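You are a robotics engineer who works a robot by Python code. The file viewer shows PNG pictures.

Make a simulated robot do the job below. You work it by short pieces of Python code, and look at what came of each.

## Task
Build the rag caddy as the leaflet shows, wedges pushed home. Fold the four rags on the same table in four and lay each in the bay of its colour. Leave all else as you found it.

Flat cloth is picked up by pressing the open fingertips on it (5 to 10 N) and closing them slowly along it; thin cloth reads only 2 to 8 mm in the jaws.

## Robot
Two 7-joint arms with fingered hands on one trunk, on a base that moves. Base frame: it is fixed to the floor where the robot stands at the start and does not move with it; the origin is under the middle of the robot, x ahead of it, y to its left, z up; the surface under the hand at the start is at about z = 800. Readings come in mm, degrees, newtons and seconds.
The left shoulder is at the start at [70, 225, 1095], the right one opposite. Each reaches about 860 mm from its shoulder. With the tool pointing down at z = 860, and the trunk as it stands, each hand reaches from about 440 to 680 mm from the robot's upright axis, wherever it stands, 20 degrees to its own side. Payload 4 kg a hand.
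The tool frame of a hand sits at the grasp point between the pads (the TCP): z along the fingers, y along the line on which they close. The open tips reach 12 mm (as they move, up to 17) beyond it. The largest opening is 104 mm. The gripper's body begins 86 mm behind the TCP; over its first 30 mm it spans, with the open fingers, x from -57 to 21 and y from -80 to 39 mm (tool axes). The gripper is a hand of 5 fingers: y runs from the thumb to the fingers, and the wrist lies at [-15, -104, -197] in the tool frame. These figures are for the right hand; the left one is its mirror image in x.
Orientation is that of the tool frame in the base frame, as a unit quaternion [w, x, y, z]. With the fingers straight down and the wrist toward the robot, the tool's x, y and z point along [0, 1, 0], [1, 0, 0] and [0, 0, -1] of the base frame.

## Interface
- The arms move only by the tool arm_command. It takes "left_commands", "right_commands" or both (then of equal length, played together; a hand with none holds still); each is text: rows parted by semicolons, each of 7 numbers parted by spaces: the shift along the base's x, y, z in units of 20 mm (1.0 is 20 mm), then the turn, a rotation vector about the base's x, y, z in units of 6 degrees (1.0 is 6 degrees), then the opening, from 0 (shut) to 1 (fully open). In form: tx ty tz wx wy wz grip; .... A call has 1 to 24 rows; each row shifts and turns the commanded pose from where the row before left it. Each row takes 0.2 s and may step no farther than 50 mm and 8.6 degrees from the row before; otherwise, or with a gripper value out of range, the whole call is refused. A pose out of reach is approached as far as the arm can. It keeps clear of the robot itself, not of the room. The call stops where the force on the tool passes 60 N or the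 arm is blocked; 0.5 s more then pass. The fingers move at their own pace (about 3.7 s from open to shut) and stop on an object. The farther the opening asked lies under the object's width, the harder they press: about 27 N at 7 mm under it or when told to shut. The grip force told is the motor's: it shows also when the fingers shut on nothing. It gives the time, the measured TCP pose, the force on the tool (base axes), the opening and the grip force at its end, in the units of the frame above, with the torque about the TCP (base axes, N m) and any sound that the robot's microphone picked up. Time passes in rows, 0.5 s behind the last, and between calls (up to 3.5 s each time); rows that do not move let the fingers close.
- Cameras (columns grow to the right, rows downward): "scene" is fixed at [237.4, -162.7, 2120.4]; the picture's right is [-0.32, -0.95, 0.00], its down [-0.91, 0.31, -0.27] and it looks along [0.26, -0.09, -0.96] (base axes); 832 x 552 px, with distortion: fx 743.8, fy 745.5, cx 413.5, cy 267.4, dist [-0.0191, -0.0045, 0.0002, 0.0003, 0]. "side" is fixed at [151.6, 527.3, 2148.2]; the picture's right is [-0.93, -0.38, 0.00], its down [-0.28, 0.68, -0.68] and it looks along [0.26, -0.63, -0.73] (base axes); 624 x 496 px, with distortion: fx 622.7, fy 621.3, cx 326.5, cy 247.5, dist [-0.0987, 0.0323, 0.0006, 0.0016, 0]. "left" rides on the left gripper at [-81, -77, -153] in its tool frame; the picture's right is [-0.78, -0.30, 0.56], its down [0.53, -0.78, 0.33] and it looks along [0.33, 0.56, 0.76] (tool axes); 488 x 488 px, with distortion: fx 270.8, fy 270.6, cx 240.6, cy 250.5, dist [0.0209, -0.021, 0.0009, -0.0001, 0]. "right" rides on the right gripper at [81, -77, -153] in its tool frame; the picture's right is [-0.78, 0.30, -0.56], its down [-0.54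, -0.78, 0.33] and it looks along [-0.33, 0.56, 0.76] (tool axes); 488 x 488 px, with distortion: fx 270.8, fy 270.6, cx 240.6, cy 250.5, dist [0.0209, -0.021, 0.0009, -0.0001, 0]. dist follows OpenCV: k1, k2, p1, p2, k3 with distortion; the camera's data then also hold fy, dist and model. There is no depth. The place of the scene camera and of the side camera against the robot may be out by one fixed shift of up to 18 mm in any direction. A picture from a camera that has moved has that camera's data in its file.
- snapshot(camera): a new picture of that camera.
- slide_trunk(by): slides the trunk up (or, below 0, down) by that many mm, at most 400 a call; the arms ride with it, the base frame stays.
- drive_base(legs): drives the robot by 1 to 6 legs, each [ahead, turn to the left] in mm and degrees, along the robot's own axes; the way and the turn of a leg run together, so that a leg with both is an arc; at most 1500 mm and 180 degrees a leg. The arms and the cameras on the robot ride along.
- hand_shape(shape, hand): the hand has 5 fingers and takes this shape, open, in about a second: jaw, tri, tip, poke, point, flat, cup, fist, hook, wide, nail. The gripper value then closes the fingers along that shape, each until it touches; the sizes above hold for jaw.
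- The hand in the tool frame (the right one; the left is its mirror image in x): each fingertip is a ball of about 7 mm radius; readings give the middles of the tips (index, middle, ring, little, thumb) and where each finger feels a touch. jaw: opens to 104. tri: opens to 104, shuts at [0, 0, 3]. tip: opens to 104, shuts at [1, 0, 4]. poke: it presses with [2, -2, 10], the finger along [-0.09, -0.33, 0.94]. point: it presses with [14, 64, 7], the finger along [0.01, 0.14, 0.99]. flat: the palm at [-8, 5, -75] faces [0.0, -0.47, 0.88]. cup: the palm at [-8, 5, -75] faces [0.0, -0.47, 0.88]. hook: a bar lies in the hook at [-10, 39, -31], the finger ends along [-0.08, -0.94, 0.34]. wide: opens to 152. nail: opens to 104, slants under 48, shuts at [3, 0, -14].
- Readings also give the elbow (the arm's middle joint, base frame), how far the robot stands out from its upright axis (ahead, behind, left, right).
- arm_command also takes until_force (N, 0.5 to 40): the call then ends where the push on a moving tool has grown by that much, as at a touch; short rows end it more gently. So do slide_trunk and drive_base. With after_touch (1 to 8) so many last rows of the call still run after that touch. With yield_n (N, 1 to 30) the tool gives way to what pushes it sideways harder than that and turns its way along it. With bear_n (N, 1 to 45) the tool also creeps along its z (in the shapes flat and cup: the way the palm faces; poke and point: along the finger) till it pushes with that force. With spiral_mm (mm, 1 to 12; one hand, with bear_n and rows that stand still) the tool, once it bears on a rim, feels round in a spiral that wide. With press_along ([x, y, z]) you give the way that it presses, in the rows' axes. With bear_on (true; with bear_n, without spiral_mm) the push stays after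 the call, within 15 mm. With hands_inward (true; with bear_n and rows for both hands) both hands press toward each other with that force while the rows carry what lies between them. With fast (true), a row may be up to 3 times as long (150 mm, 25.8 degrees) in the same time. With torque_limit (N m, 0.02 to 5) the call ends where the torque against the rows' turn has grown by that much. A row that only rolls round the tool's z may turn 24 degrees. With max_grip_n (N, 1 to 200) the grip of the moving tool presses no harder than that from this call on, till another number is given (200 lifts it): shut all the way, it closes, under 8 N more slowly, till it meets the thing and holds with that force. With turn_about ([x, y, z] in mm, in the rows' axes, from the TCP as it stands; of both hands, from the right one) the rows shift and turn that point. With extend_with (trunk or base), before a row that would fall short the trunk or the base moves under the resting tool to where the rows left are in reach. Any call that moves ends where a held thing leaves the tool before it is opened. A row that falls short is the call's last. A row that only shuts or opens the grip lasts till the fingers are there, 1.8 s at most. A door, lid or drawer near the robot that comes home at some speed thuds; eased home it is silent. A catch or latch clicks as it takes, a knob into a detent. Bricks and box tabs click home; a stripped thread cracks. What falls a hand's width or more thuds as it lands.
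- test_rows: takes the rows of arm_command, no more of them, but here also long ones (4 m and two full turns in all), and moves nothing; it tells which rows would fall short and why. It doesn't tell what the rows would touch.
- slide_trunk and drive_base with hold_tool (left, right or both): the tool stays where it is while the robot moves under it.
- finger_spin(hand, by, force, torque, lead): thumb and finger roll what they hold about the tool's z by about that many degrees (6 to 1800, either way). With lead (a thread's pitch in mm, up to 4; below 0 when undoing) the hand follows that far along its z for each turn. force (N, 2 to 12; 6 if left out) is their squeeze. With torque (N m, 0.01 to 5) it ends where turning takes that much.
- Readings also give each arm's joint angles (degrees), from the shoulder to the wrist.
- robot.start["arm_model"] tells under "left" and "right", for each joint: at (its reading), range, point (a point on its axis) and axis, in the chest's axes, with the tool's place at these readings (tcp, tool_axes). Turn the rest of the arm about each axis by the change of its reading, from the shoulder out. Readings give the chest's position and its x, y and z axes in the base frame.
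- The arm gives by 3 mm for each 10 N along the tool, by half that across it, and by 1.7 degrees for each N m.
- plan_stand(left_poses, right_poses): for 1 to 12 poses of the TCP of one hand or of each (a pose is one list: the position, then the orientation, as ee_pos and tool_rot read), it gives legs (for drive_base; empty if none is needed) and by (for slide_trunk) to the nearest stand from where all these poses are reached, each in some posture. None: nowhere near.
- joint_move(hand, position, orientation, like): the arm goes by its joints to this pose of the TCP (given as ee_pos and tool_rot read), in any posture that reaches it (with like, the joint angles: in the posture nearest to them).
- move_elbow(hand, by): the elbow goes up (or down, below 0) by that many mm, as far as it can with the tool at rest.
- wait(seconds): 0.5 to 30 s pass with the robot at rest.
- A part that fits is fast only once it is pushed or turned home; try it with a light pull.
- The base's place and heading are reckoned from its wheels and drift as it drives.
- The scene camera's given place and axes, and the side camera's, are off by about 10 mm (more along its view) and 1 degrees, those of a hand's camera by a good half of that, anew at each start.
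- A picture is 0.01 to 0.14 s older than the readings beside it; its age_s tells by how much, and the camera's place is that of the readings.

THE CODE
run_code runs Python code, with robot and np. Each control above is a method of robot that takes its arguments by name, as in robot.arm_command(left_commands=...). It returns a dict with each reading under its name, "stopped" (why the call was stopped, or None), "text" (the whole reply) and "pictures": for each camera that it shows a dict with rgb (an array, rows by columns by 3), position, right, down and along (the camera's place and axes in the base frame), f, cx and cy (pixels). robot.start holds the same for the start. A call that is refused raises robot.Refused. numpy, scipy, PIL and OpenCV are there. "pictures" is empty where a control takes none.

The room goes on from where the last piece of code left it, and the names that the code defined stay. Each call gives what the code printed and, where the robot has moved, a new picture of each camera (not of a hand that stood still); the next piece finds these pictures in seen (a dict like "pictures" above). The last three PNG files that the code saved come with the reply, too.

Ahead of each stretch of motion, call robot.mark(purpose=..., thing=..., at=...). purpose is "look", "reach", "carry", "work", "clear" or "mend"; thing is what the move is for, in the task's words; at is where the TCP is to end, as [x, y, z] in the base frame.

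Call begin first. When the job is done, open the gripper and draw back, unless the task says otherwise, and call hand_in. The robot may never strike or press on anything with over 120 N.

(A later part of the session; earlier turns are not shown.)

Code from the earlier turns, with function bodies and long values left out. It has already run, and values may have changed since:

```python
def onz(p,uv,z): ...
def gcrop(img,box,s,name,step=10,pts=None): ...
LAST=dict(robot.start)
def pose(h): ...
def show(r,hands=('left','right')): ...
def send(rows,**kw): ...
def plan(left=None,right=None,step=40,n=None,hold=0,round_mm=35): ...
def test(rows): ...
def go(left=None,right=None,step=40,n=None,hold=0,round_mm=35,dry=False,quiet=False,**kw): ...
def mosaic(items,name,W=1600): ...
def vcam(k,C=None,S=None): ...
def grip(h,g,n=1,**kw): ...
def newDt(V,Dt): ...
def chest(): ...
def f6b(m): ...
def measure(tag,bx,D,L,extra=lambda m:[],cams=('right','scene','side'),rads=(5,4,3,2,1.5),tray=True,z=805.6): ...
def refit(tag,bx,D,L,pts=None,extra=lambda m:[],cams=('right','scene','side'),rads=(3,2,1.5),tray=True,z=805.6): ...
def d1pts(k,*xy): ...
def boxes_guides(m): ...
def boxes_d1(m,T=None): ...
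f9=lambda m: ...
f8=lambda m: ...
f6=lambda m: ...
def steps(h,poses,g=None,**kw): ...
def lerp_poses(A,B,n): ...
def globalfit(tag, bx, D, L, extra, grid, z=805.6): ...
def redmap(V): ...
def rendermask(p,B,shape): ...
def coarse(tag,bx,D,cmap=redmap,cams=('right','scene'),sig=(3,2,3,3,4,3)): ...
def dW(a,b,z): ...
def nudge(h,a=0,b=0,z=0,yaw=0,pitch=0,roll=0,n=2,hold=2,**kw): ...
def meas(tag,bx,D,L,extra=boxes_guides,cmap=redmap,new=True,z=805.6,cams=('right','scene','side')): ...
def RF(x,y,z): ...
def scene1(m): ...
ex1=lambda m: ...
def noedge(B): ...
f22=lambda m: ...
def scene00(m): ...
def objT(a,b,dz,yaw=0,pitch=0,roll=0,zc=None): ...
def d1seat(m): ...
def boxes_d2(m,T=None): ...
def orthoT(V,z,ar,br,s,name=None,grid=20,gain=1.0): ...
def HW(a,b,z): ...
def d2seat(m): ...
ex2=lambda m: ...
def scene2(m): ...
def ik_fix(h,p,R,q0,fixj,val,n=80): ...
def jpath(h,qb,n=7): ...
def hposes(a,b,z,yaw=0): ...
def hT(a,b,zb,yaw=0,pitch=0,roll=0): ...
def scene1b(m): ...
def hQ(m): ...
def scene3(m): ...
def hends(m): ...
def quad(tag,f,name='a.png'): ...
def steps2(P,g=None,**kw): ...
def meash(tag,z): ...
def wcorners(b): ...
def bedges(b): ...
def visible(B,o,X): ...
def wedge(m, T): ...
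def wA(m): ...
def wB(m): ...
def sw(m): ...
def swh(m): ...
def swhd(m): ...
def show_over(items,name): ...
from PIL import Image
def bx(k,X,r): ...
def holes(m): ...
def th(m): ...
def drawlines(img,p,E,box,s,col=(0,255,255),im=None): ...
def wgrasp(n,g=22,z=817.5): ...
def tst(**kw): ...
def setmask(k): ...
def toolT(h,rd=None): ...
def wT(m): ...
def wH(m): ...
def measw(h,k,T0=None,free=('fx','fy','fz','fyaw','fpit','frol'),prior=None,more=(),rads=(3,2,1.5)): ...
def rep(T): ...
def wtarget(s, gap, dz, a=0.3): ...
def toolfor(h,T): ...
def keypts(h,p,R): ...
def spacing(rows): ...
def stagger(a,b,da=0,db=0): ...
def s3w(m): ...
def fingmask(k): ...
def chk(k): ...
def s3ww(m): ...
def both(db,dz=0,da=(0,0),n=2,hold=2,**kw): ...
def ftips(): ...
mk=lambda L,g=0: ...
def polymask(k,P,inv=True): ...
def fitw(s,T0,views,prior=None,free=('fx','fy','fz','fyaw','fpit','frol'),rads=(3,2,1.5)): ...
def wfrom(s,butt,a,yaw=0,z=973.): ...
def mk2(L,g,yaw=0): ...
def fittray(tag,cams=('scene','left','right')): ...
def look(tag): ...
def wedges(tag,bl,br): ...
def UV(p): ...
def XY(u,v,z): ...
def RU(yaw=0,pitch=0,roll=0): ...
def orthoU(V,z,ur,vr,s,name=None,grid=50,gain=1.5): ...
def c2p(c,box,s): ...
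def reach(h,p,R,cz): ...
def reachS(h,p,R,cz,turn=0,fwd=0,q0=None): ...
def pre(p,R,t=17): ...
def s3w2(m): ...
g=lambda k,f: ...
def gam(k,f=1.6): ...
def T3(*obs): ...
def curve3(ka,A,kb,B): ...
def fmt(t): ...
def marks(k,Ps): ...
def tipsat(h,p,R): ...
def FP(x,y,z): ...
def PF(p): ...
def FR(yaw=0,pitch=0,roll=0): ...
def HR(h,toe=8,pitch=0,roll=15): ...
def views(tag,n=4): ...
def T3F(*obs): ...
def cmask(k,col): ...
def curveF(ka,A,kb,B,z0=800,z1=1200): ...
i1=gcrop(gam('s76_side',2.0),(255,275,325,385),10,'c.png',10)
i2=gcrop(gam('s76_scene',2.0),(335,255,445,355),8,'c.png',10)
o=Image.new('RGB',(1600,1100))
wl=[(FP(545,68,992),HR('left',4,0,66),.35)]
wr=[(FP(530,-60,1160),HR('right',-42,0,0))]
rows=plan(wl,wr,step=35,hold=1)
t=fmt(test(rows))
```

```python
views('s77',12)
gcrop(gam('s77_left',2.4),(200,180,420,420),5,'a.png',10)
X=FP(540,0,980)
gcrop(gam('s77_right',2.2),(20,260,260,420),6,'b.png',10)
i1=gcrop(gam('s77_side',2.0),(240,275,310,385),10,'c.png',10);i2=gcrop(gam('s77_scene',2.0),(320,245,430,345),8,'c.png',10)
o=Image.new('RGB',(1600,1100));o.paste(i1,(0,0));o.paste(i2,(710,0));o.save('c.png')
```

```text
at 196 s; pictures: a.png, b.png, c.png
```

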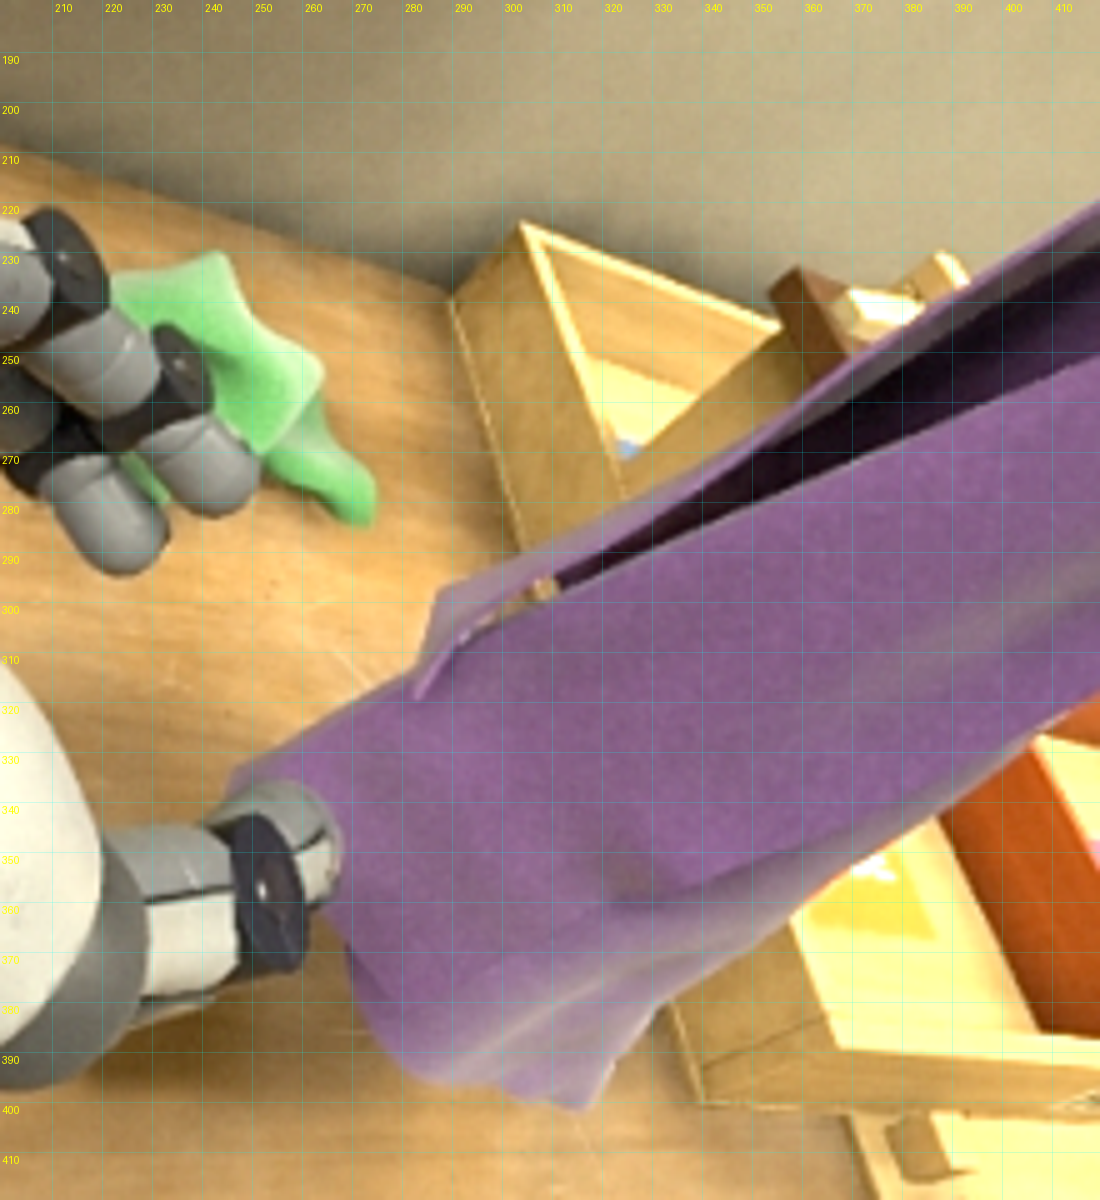

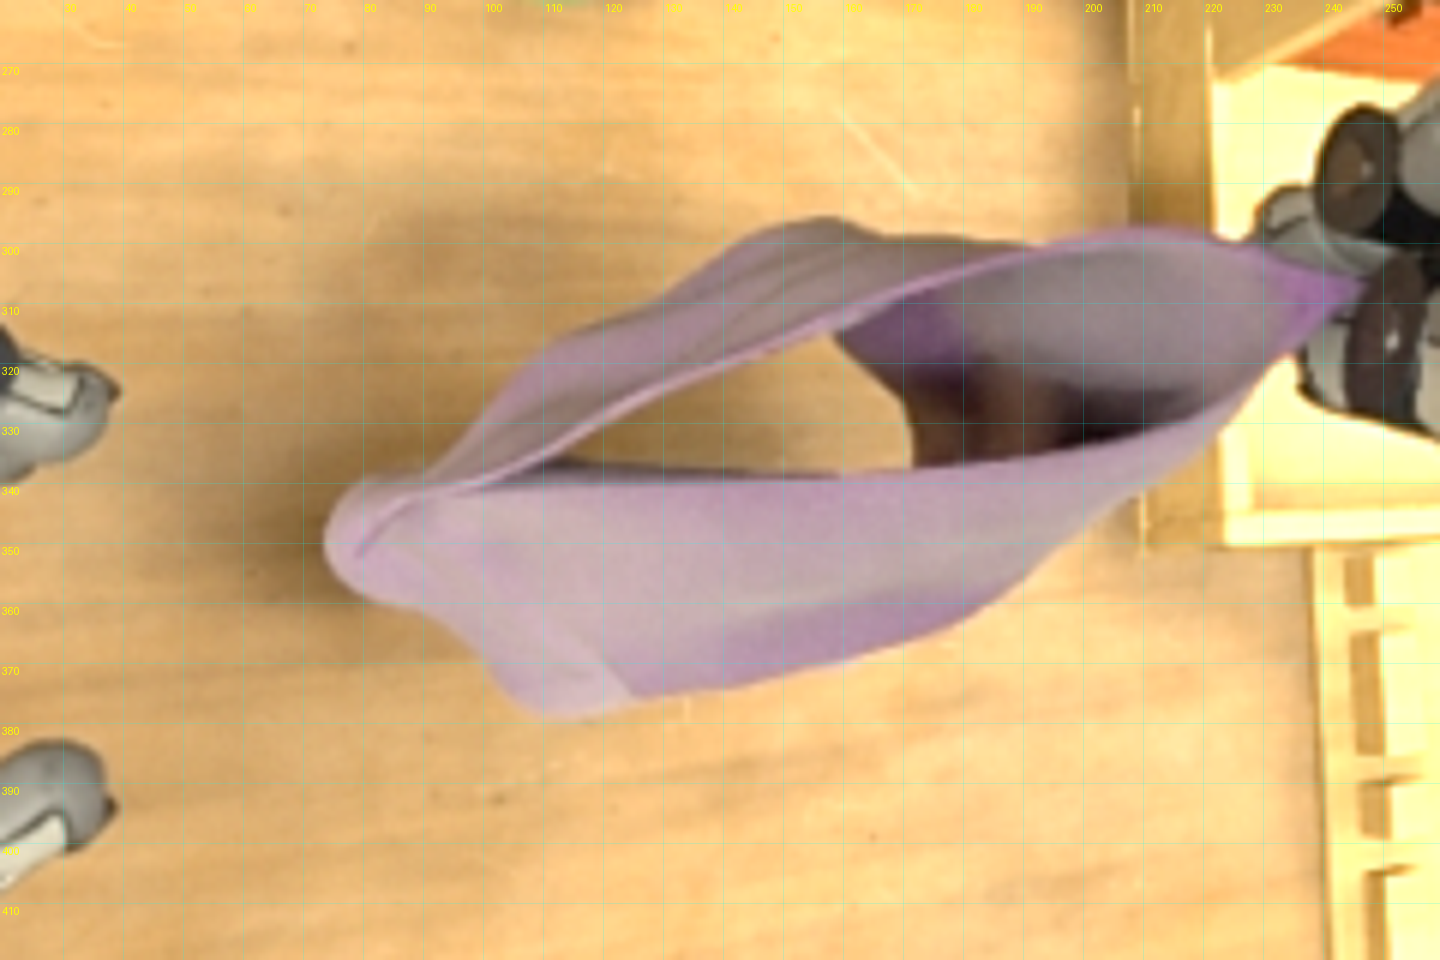

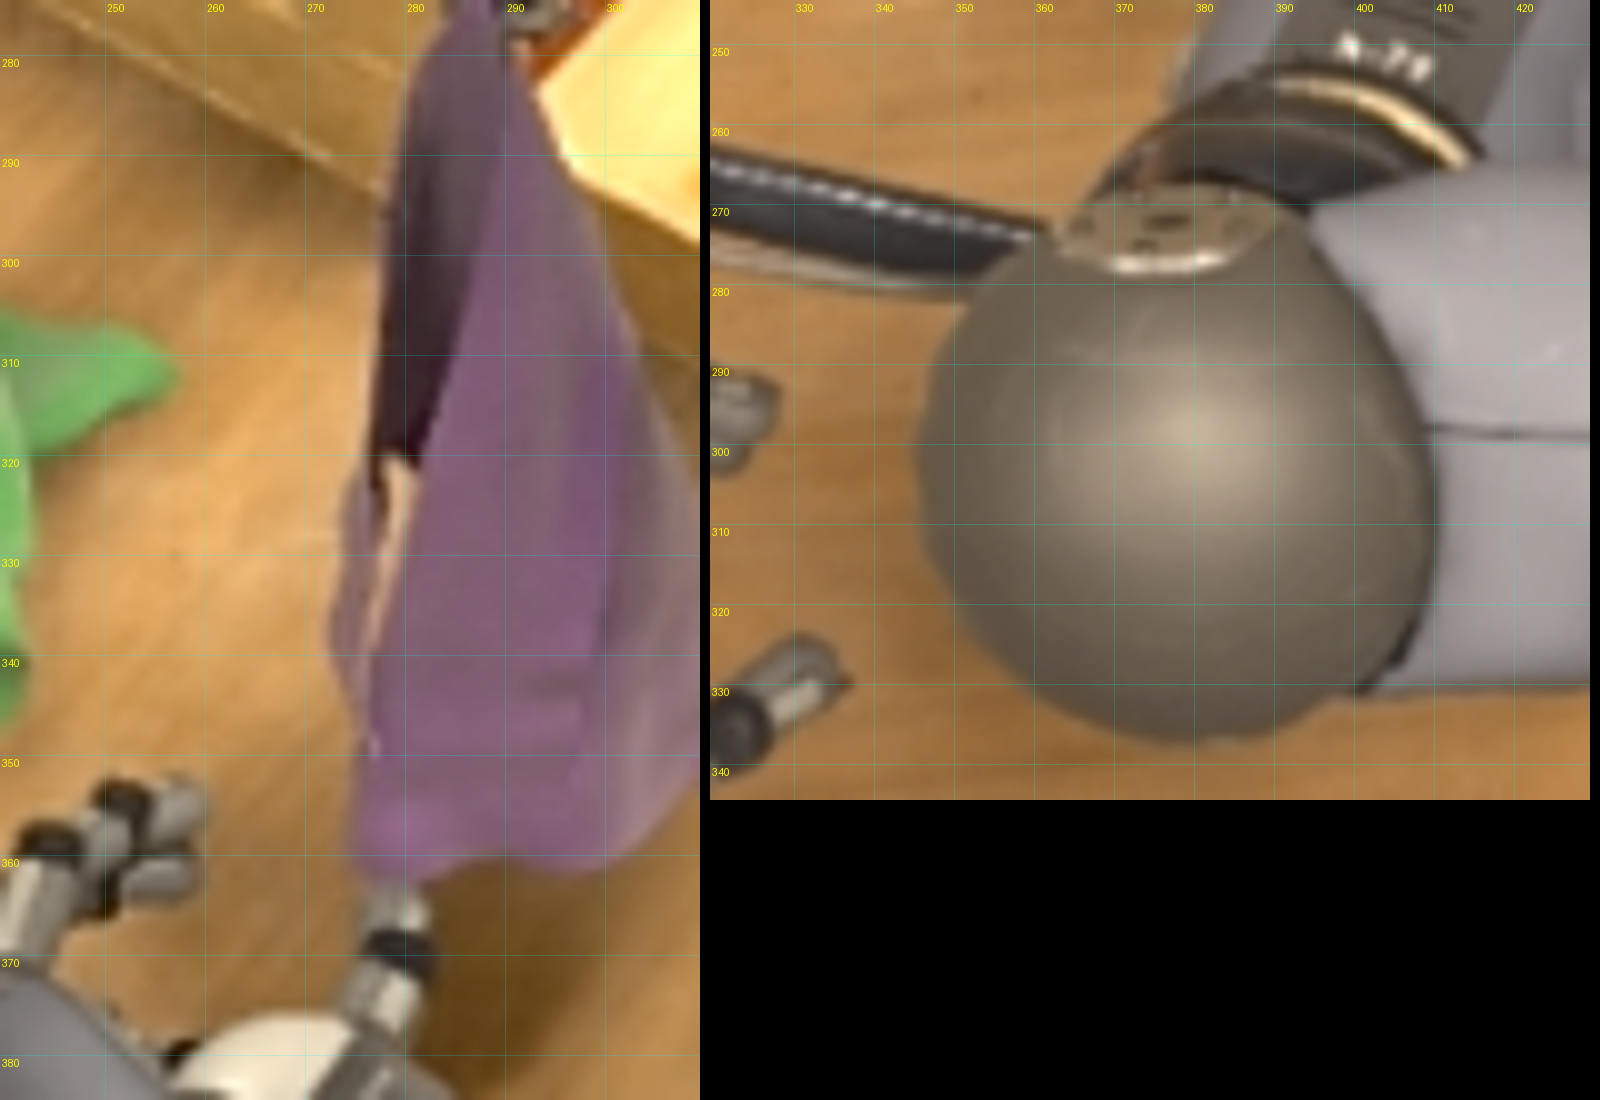

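```python
print('P1',T3F(('s77_left',(282.5,319.5)),('s77_right',(79,352.5))),T3F(('s77_left',(282.5,319.5)),('s77_right',(79,352.5)),('s77_side',(277,350.5))))
print('roll end',T3F(('s77_left',(247,338)),('s77_right',(75,349)),('s77_side',(277,362))))
print('far e1',curveF('s77_left',[(290,309),(298,302),(320,288),(360,263),(400,238)],'s77_right',[(79,352.5),(85,344.5),(95,341.5),(108,337),(122,328),(145,319),(170,309),(195,300),(210,297)]))
print('near sil',curveF('s77_left',[(250,332),(275,317),(300,303),(330,289),(370,270),(419,250)],'s77_right',[(76,341),(90,340),(110,340),(150,340.5),(180,338),(205,334),(222,327)]))
# lines of the two silhouettes at the pinch height
for k,P in(('s77_right',[(73.5,349),(79,352.5),(85,344.5),(95,341.5),(108,337),(122,328)]),):
    print([PF(onz(vcam(k),np.array(uv,float),985)).tolist() for uv in P])
```

```text
P1 (array([537.4,  23.8, 983.2]), [0.4, 0.4]) (array([537.8,  24.4, 982.7]), [1.2, 0.5, 1.6])
roll end (array([543.6,  22.8, 931.3]), [1.8, 0.4, 2.1])
far e1 [[ 543.4   13.8  986.1    0. ]
 [ 540.    23.2 1004.2    0. ]
 [ 542.4   10.6 1018.2    0. ]
 [ 546.6  -12.  1043.7    0.1]
 [ 546.9  -22.9 1072.4    0.1]]
near sil [[ 550.8   14.3  929.5    0.1]
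 [ 547.4   11.2  964.6    0.1]
 [ 544.1    8.4  993.6    0.1]
 [ 540.     2.9 1020.2    0.1]
 [ 535.4   -2.8 1050.6    0.1]
 [ 529.9  -11.  1079.4    0.2]]
[[542.4, 28.0, 985.0], [537.7, 24.1, 985.0], [543.4, 18.0, 985.0], [543.5, 9.1, 985.0], [544.1, -3.1, 985.0], [549.1, -18.0, 985.0]]
at 196 s; pictures: none, as the robot has not moved
```

```python
robot.mark(purpose='reach',thing='purple rag',at=list(np.round(FP(543,17,987))))
r=go(left=[(FP(543,17,987),HR('left',4,0,66),.3)],step=18,quiet=True)
r=grip('left',0.0,2)
views('s78',8)
mosaic([(gam('s78_left',2.4),(200,220,380,400),4.4),(gam('s78_right',2.2),(20,270,200,400),4.4),(gam('s78_side',2),(235,285,315,385),6)],'a.png')
```

```text
t 199.2 stopped: None
  left [519.4, -151.4, 986.9] ypr [  0.4  -0.2 -66.1] F [-4.2, -2.9, 1.2] M [-0.15, 0.22, 0.77] w 0.0 gf 27.0 q [ 68.  51. -80. 112.  57. -18.  93.] el [222.0, 278.0, 1069.0]
  > left_mean force: [-4.22, -2.58, 0.46]
  > right_mean force: [-3.24, -1.62, 0.18]
  > left joints allow a turn about the tool's z of: [360.0, -170.0]
  tips [[-9.0, 1.2, 3.8], [8.0, 3.3, 4.9], [25.3, -6.8, -62.3], [36.8, -7.9, -67.7], [0.9, -9.2, 4.3]]
at 199 s; pictures: scene, left, side, a.png
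```

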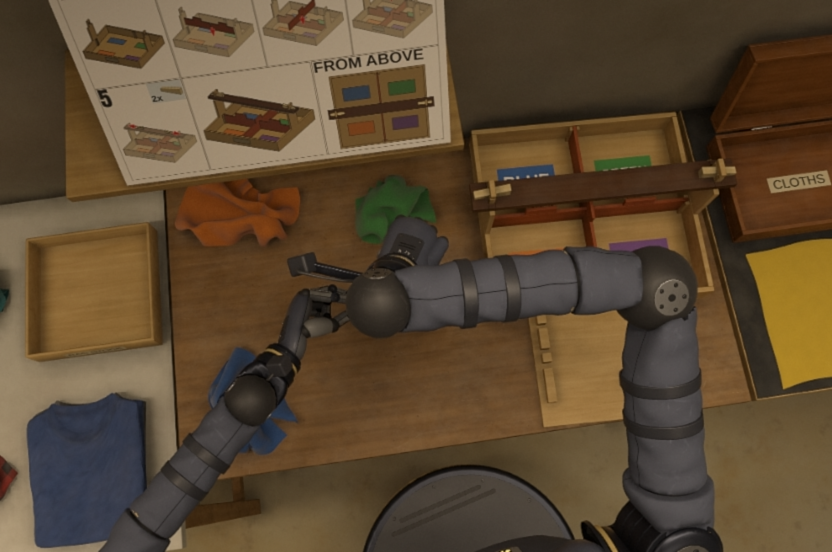

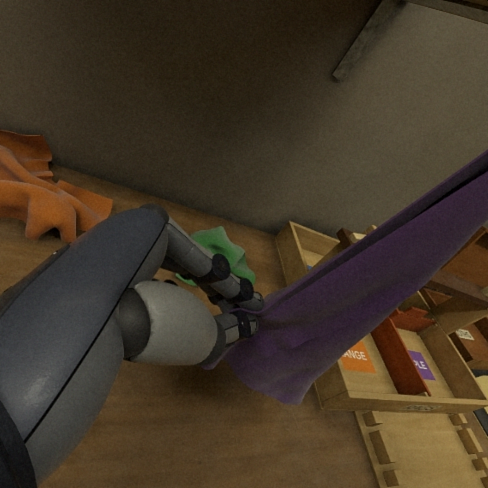

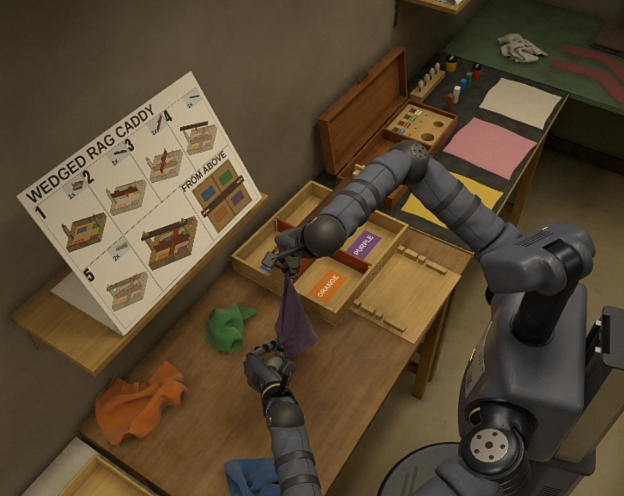

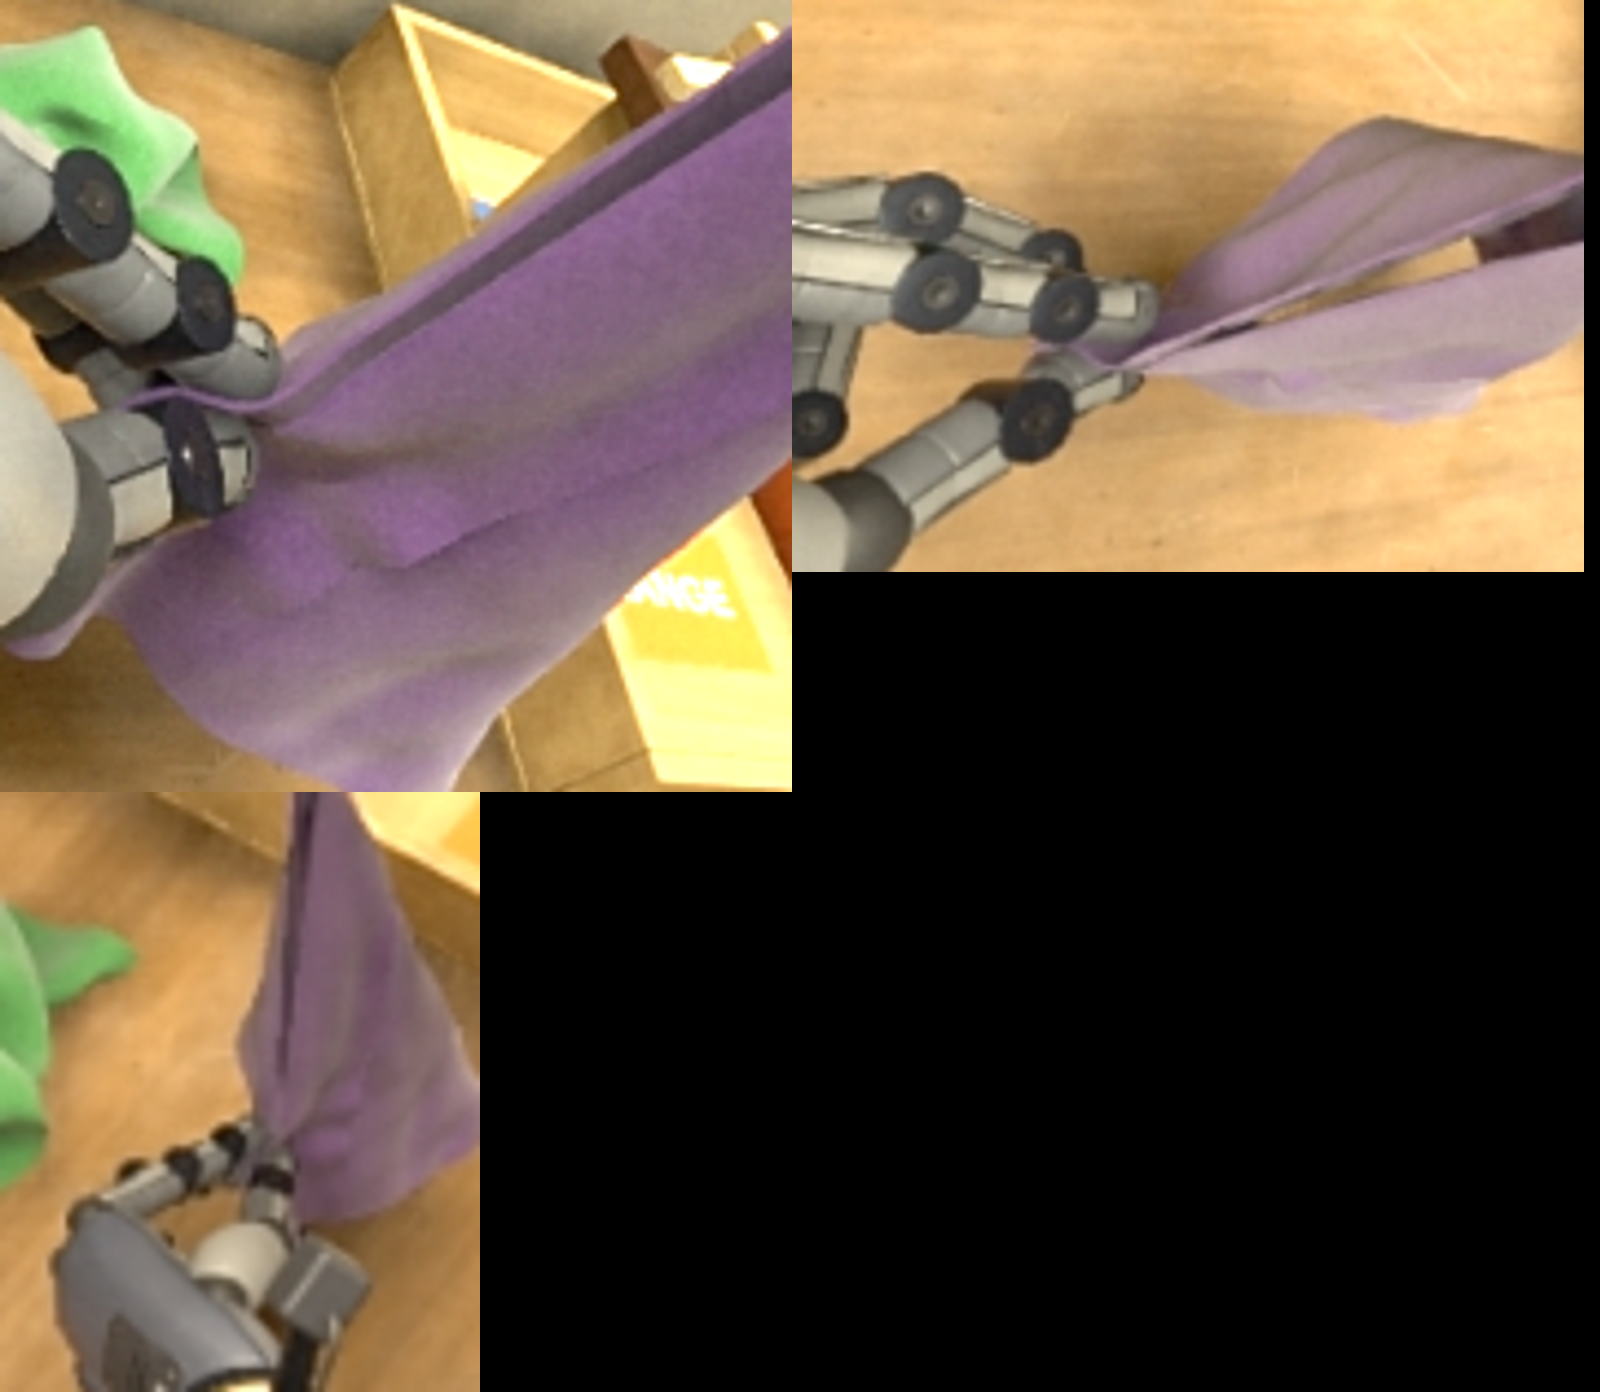

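```python
r=go(left=[(FP(572,30,1003),HR('left',4,0,64))],step=15,hold=1)
views('s79',8)
mosaic([(gam('s79_left',2.4),(200,220,380,400),4.4),(gam('s79_right',2.2),(0,230,200,400),4.0),(gam('s79_side',2),(225,275,315,385),6)],'a.png')
```

```text
t 200.4 stopped: None
  left [546.7, -137.3, 1003.0] ypr [ -0.1   0.  -64.3] F [-4.5, -2.2, -1.0] M [-0.36, 0.07, 1.05] w 0.0 gf 27.3 q [ 79.  50. -89. 106.  76. -15.  80.] el [236.0, 277.0, 1108.0]
  > left joints allow a turn about the tool's z of: [0.0, -170.0]
at 201 s; pictures: scene, left, side, a.png
```

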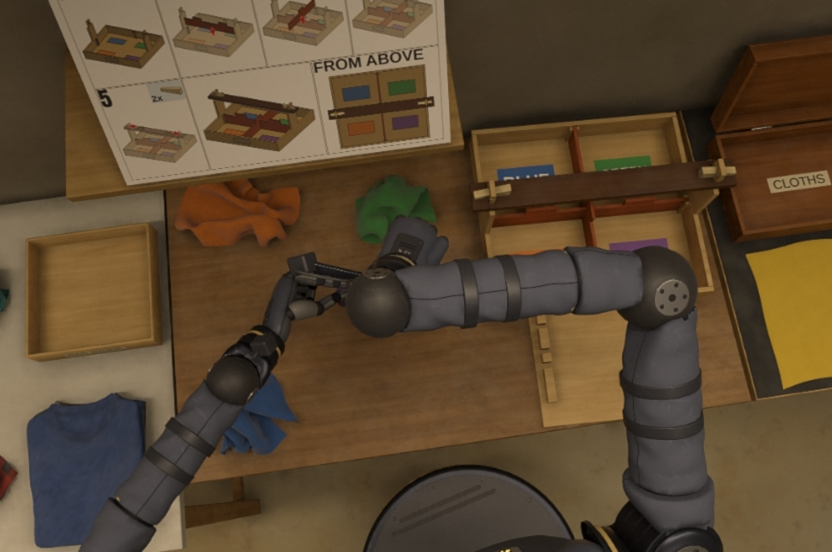

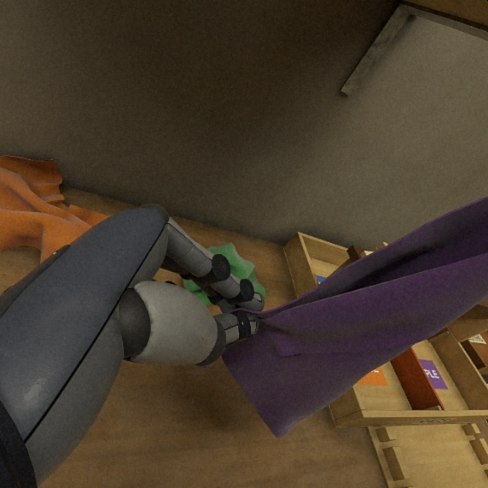

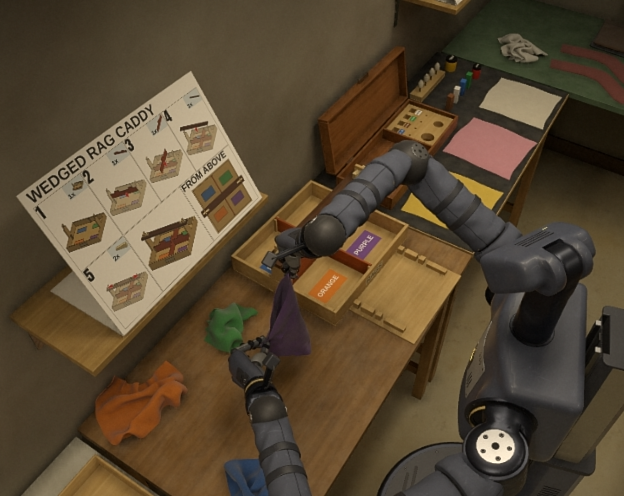

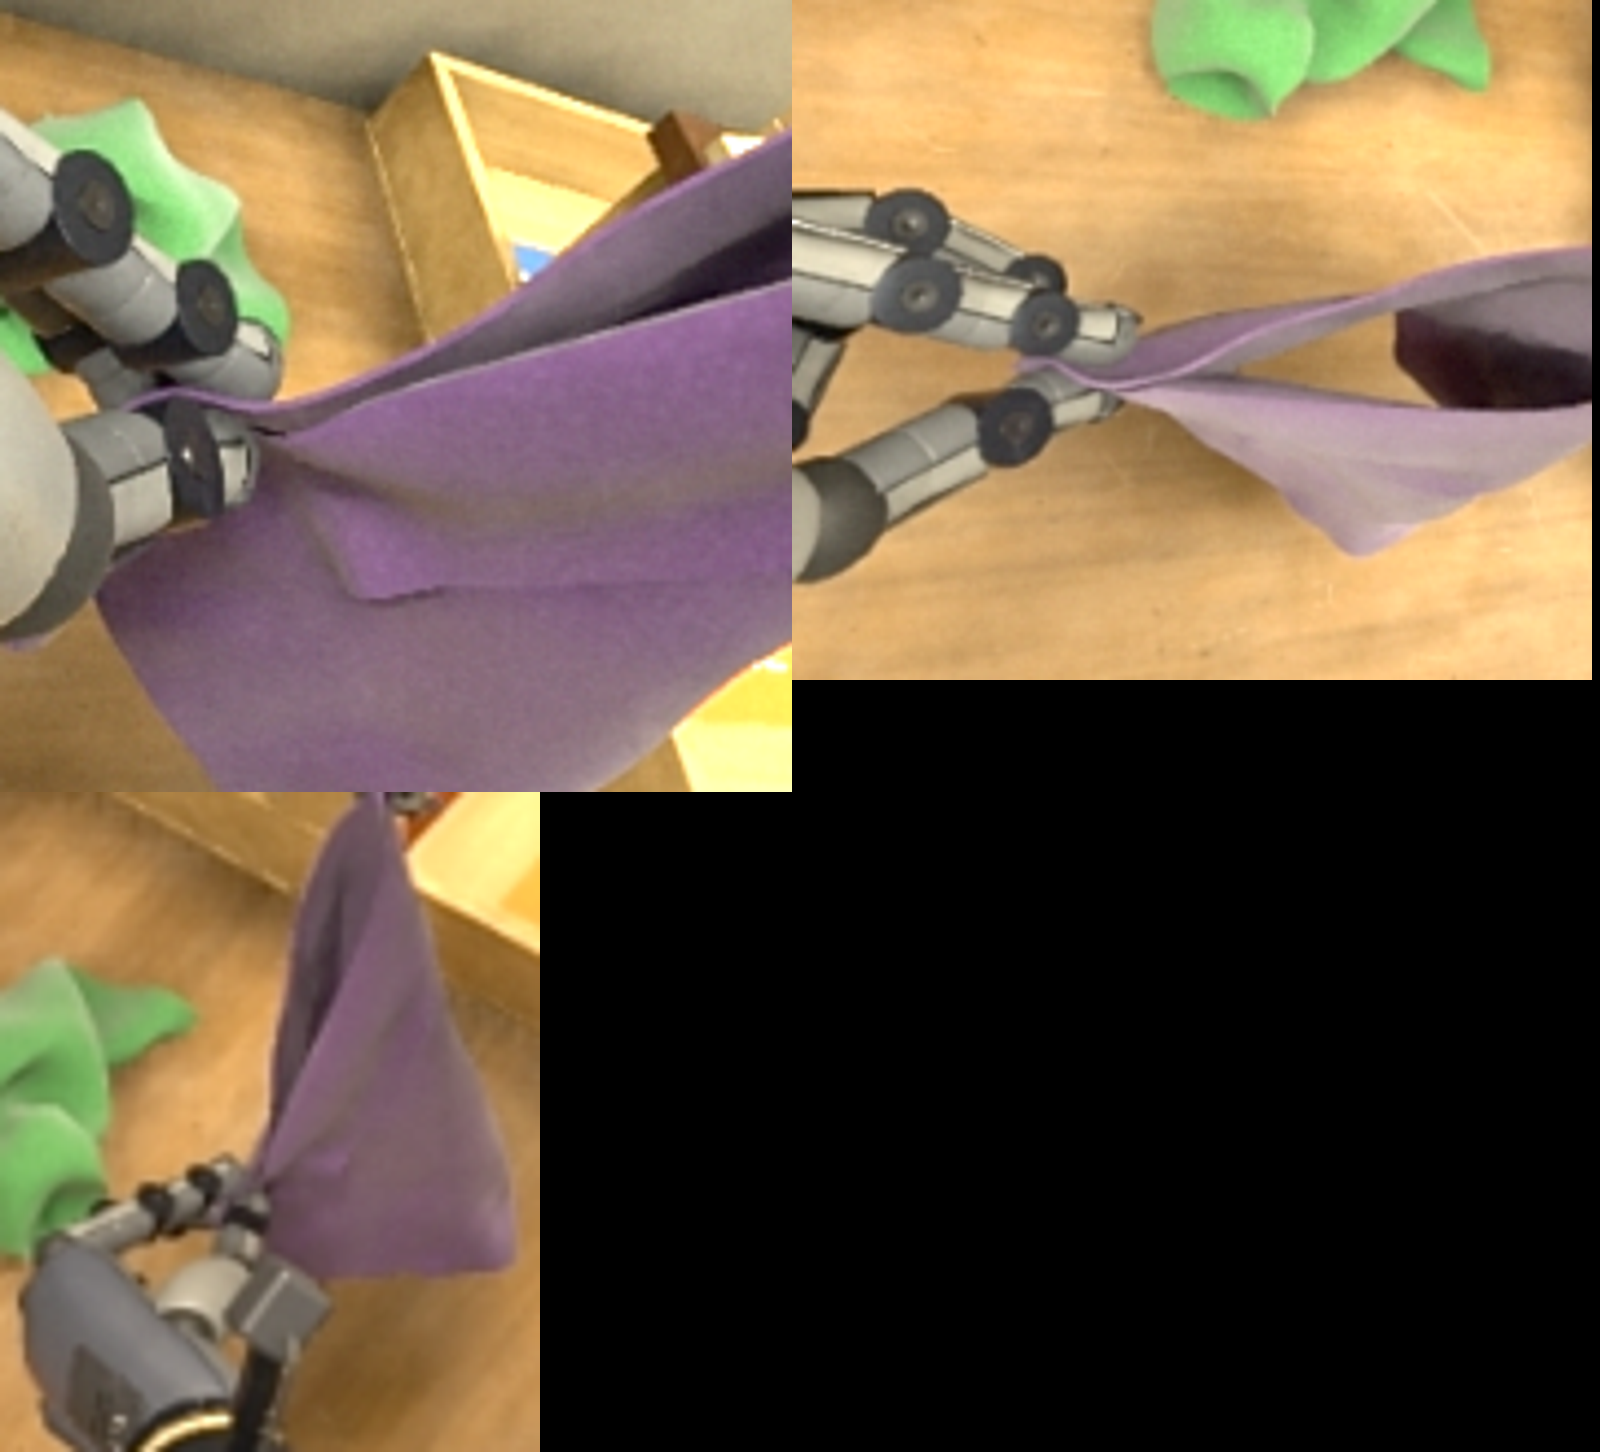

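```python
robot.mark(purpose='mend',thing='purple rag',at=list(np.round(FP(585,10,989))))
r=go(left=[(FP(585,10,989),HR('left',0,0,66))],step=15,quiet=True)
r=grip('left',0.24,1)
```

```text
t 203.6 stopped: None
  left [562.0, -155.2, 988.7] ypr [  4.5   0.2 -65.6] F [-4.3, -1.0, 1.3] M [0.06, 0.27, 0.85] w 24.5 gf 0.1 q [ 69.  46. -79. 105.  53. -20.  98.] el [244.0, 260.0, 1067.0]
  > left_mean force: [-4.13, -1.58, 1.98]
  > right_mean force: [-3.22, -1.81, -1.12]
  > left joints allow a turn about the tool's z of: [360.0, -160.0]
  tips [[-9.2, 19.1, 3.9], [9.8, 20.1, 3.6], [25.6, -7.6, -56.3], [36.1, -7.9, -62.5], [-0.3, -20.4, 3.3]]
at 204 s; pictures: scene, left, side
```

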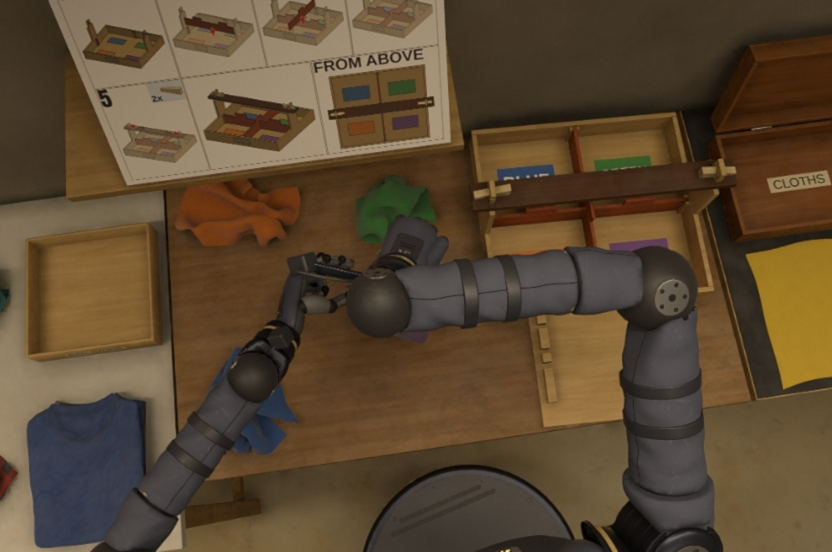

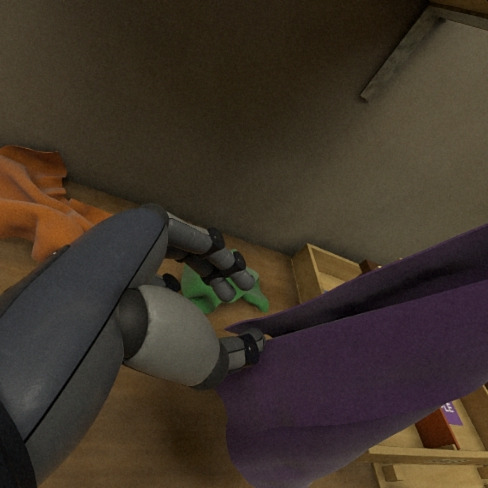

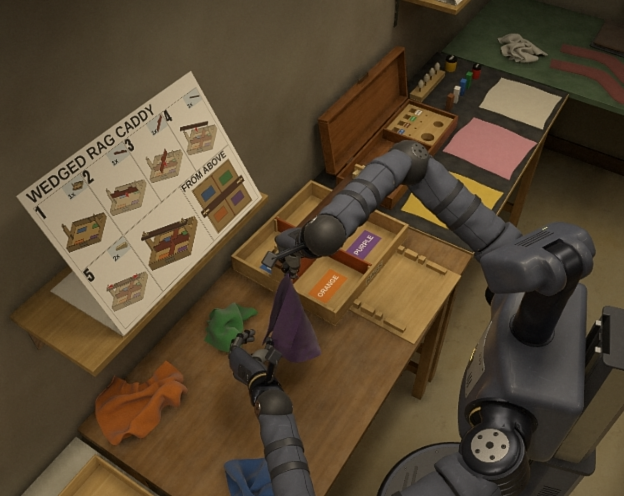

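```python
views('s80',8)
mosaic([(gam('s80_left',2.4),(200,220,380,400),4.4),(gam('s80_right',2.2),(0,230,200,400),4.0),(gam('s80_side',2),(225,275,315,385),6)],'a.png')
```

```text
at 205 s; pictures: a.png
```

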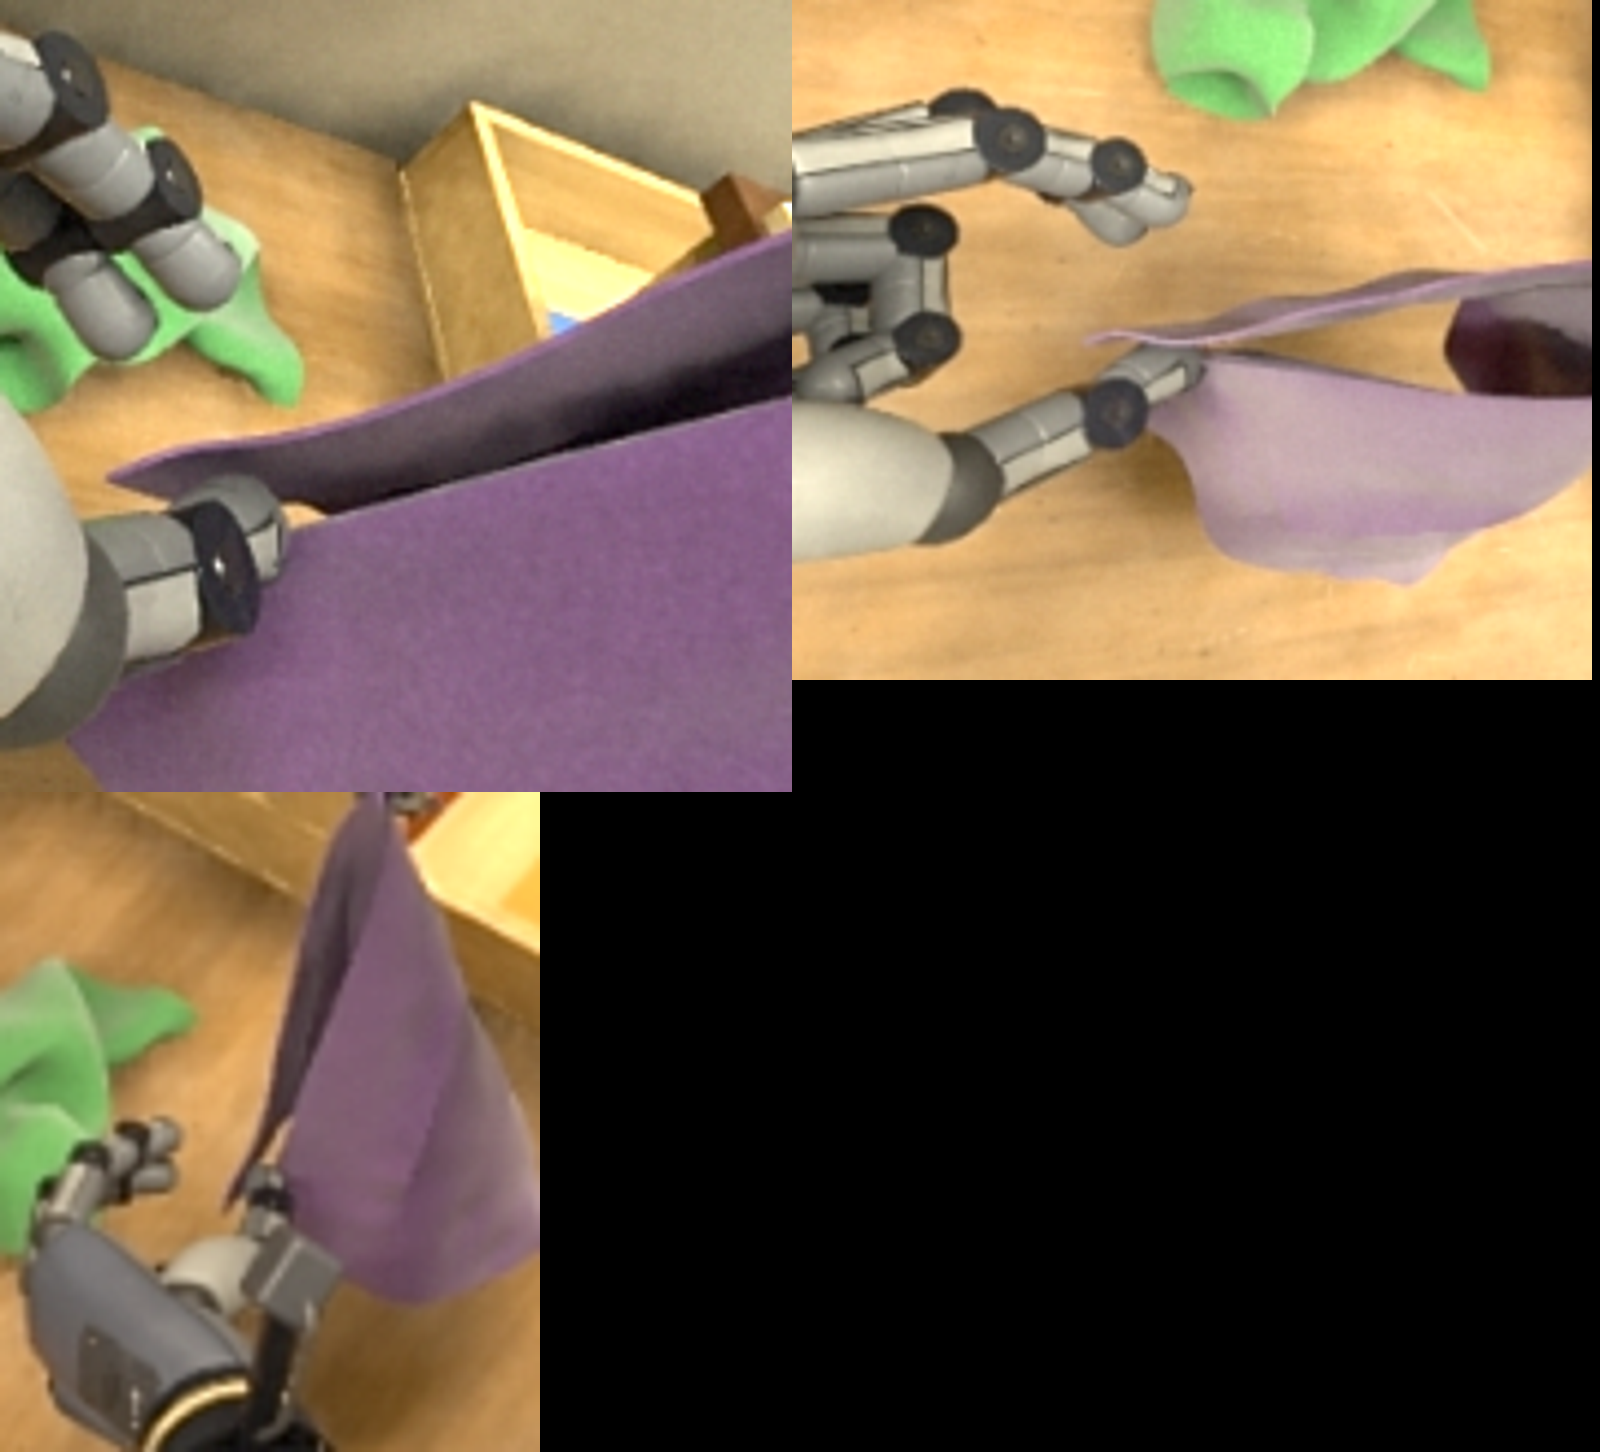

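```python
print('P1',T3F(('s80_left',(224,328)),('s80_right',(72,315.5))),T3F(('s80_left',(224,328)),('s80_right',(72,315.5)),('s80_side',(262,345))))
p,R=pose('left');print([PF(p+R@np.array(t)) for t in LAST['left_fingertips']])
print('near edge',curveF('s80_left',[(268,339),(290,333),(320,324),(379,309)],'s80_side',[(270,338),(274,329),(279,315),(285,299),(289,283)]))
print('near edge',curveF('s80_left',[(268,339),(290,333),(320,324),(379,309)],'s80_right',[(100,317),(120,320),(150,326.5),(175,329),(199,328.5)]))
gcrop(gam('s80_left',2.6),(190,280,400,488),5,'a.png',10)
gcrop(gam('s80_right',2.2),(50,280,260,390),7,'b.png',10);
```

```text
P1 (array([573.6,  24.4, 988.2]), [0.5, 0.5]) (array([574. ,  24.4, 987. ]), [0.9, 0.3, 0.7])
[array([604.6,   3.2, 995.4]), array([605.5,  11.3, 978.2]), array([577.6,  72.3, 988.7]), array([577.3,  82.2, 981.6]), array([565. ,   7.2, 987.7])]
near edge [[ 562.7   -4.5  990.3    0. ]
 [ 555.3    0.9 1015.9    0. ]
 [ 547.7    7.5 1042.9    0. ]
 [ 543.3   -6.9 1064.5    0. ]]
near edge [[ 563.    -5.1  989.6    0.1]
 [ 558.4   -7.4 1007.8    0.1]
 [ 553.4   -9.6 1029.4    0.1]
 [ 544.9  -13.4 1061.2    0.1]]
at 205 s; pictures: a.png, b.png
```

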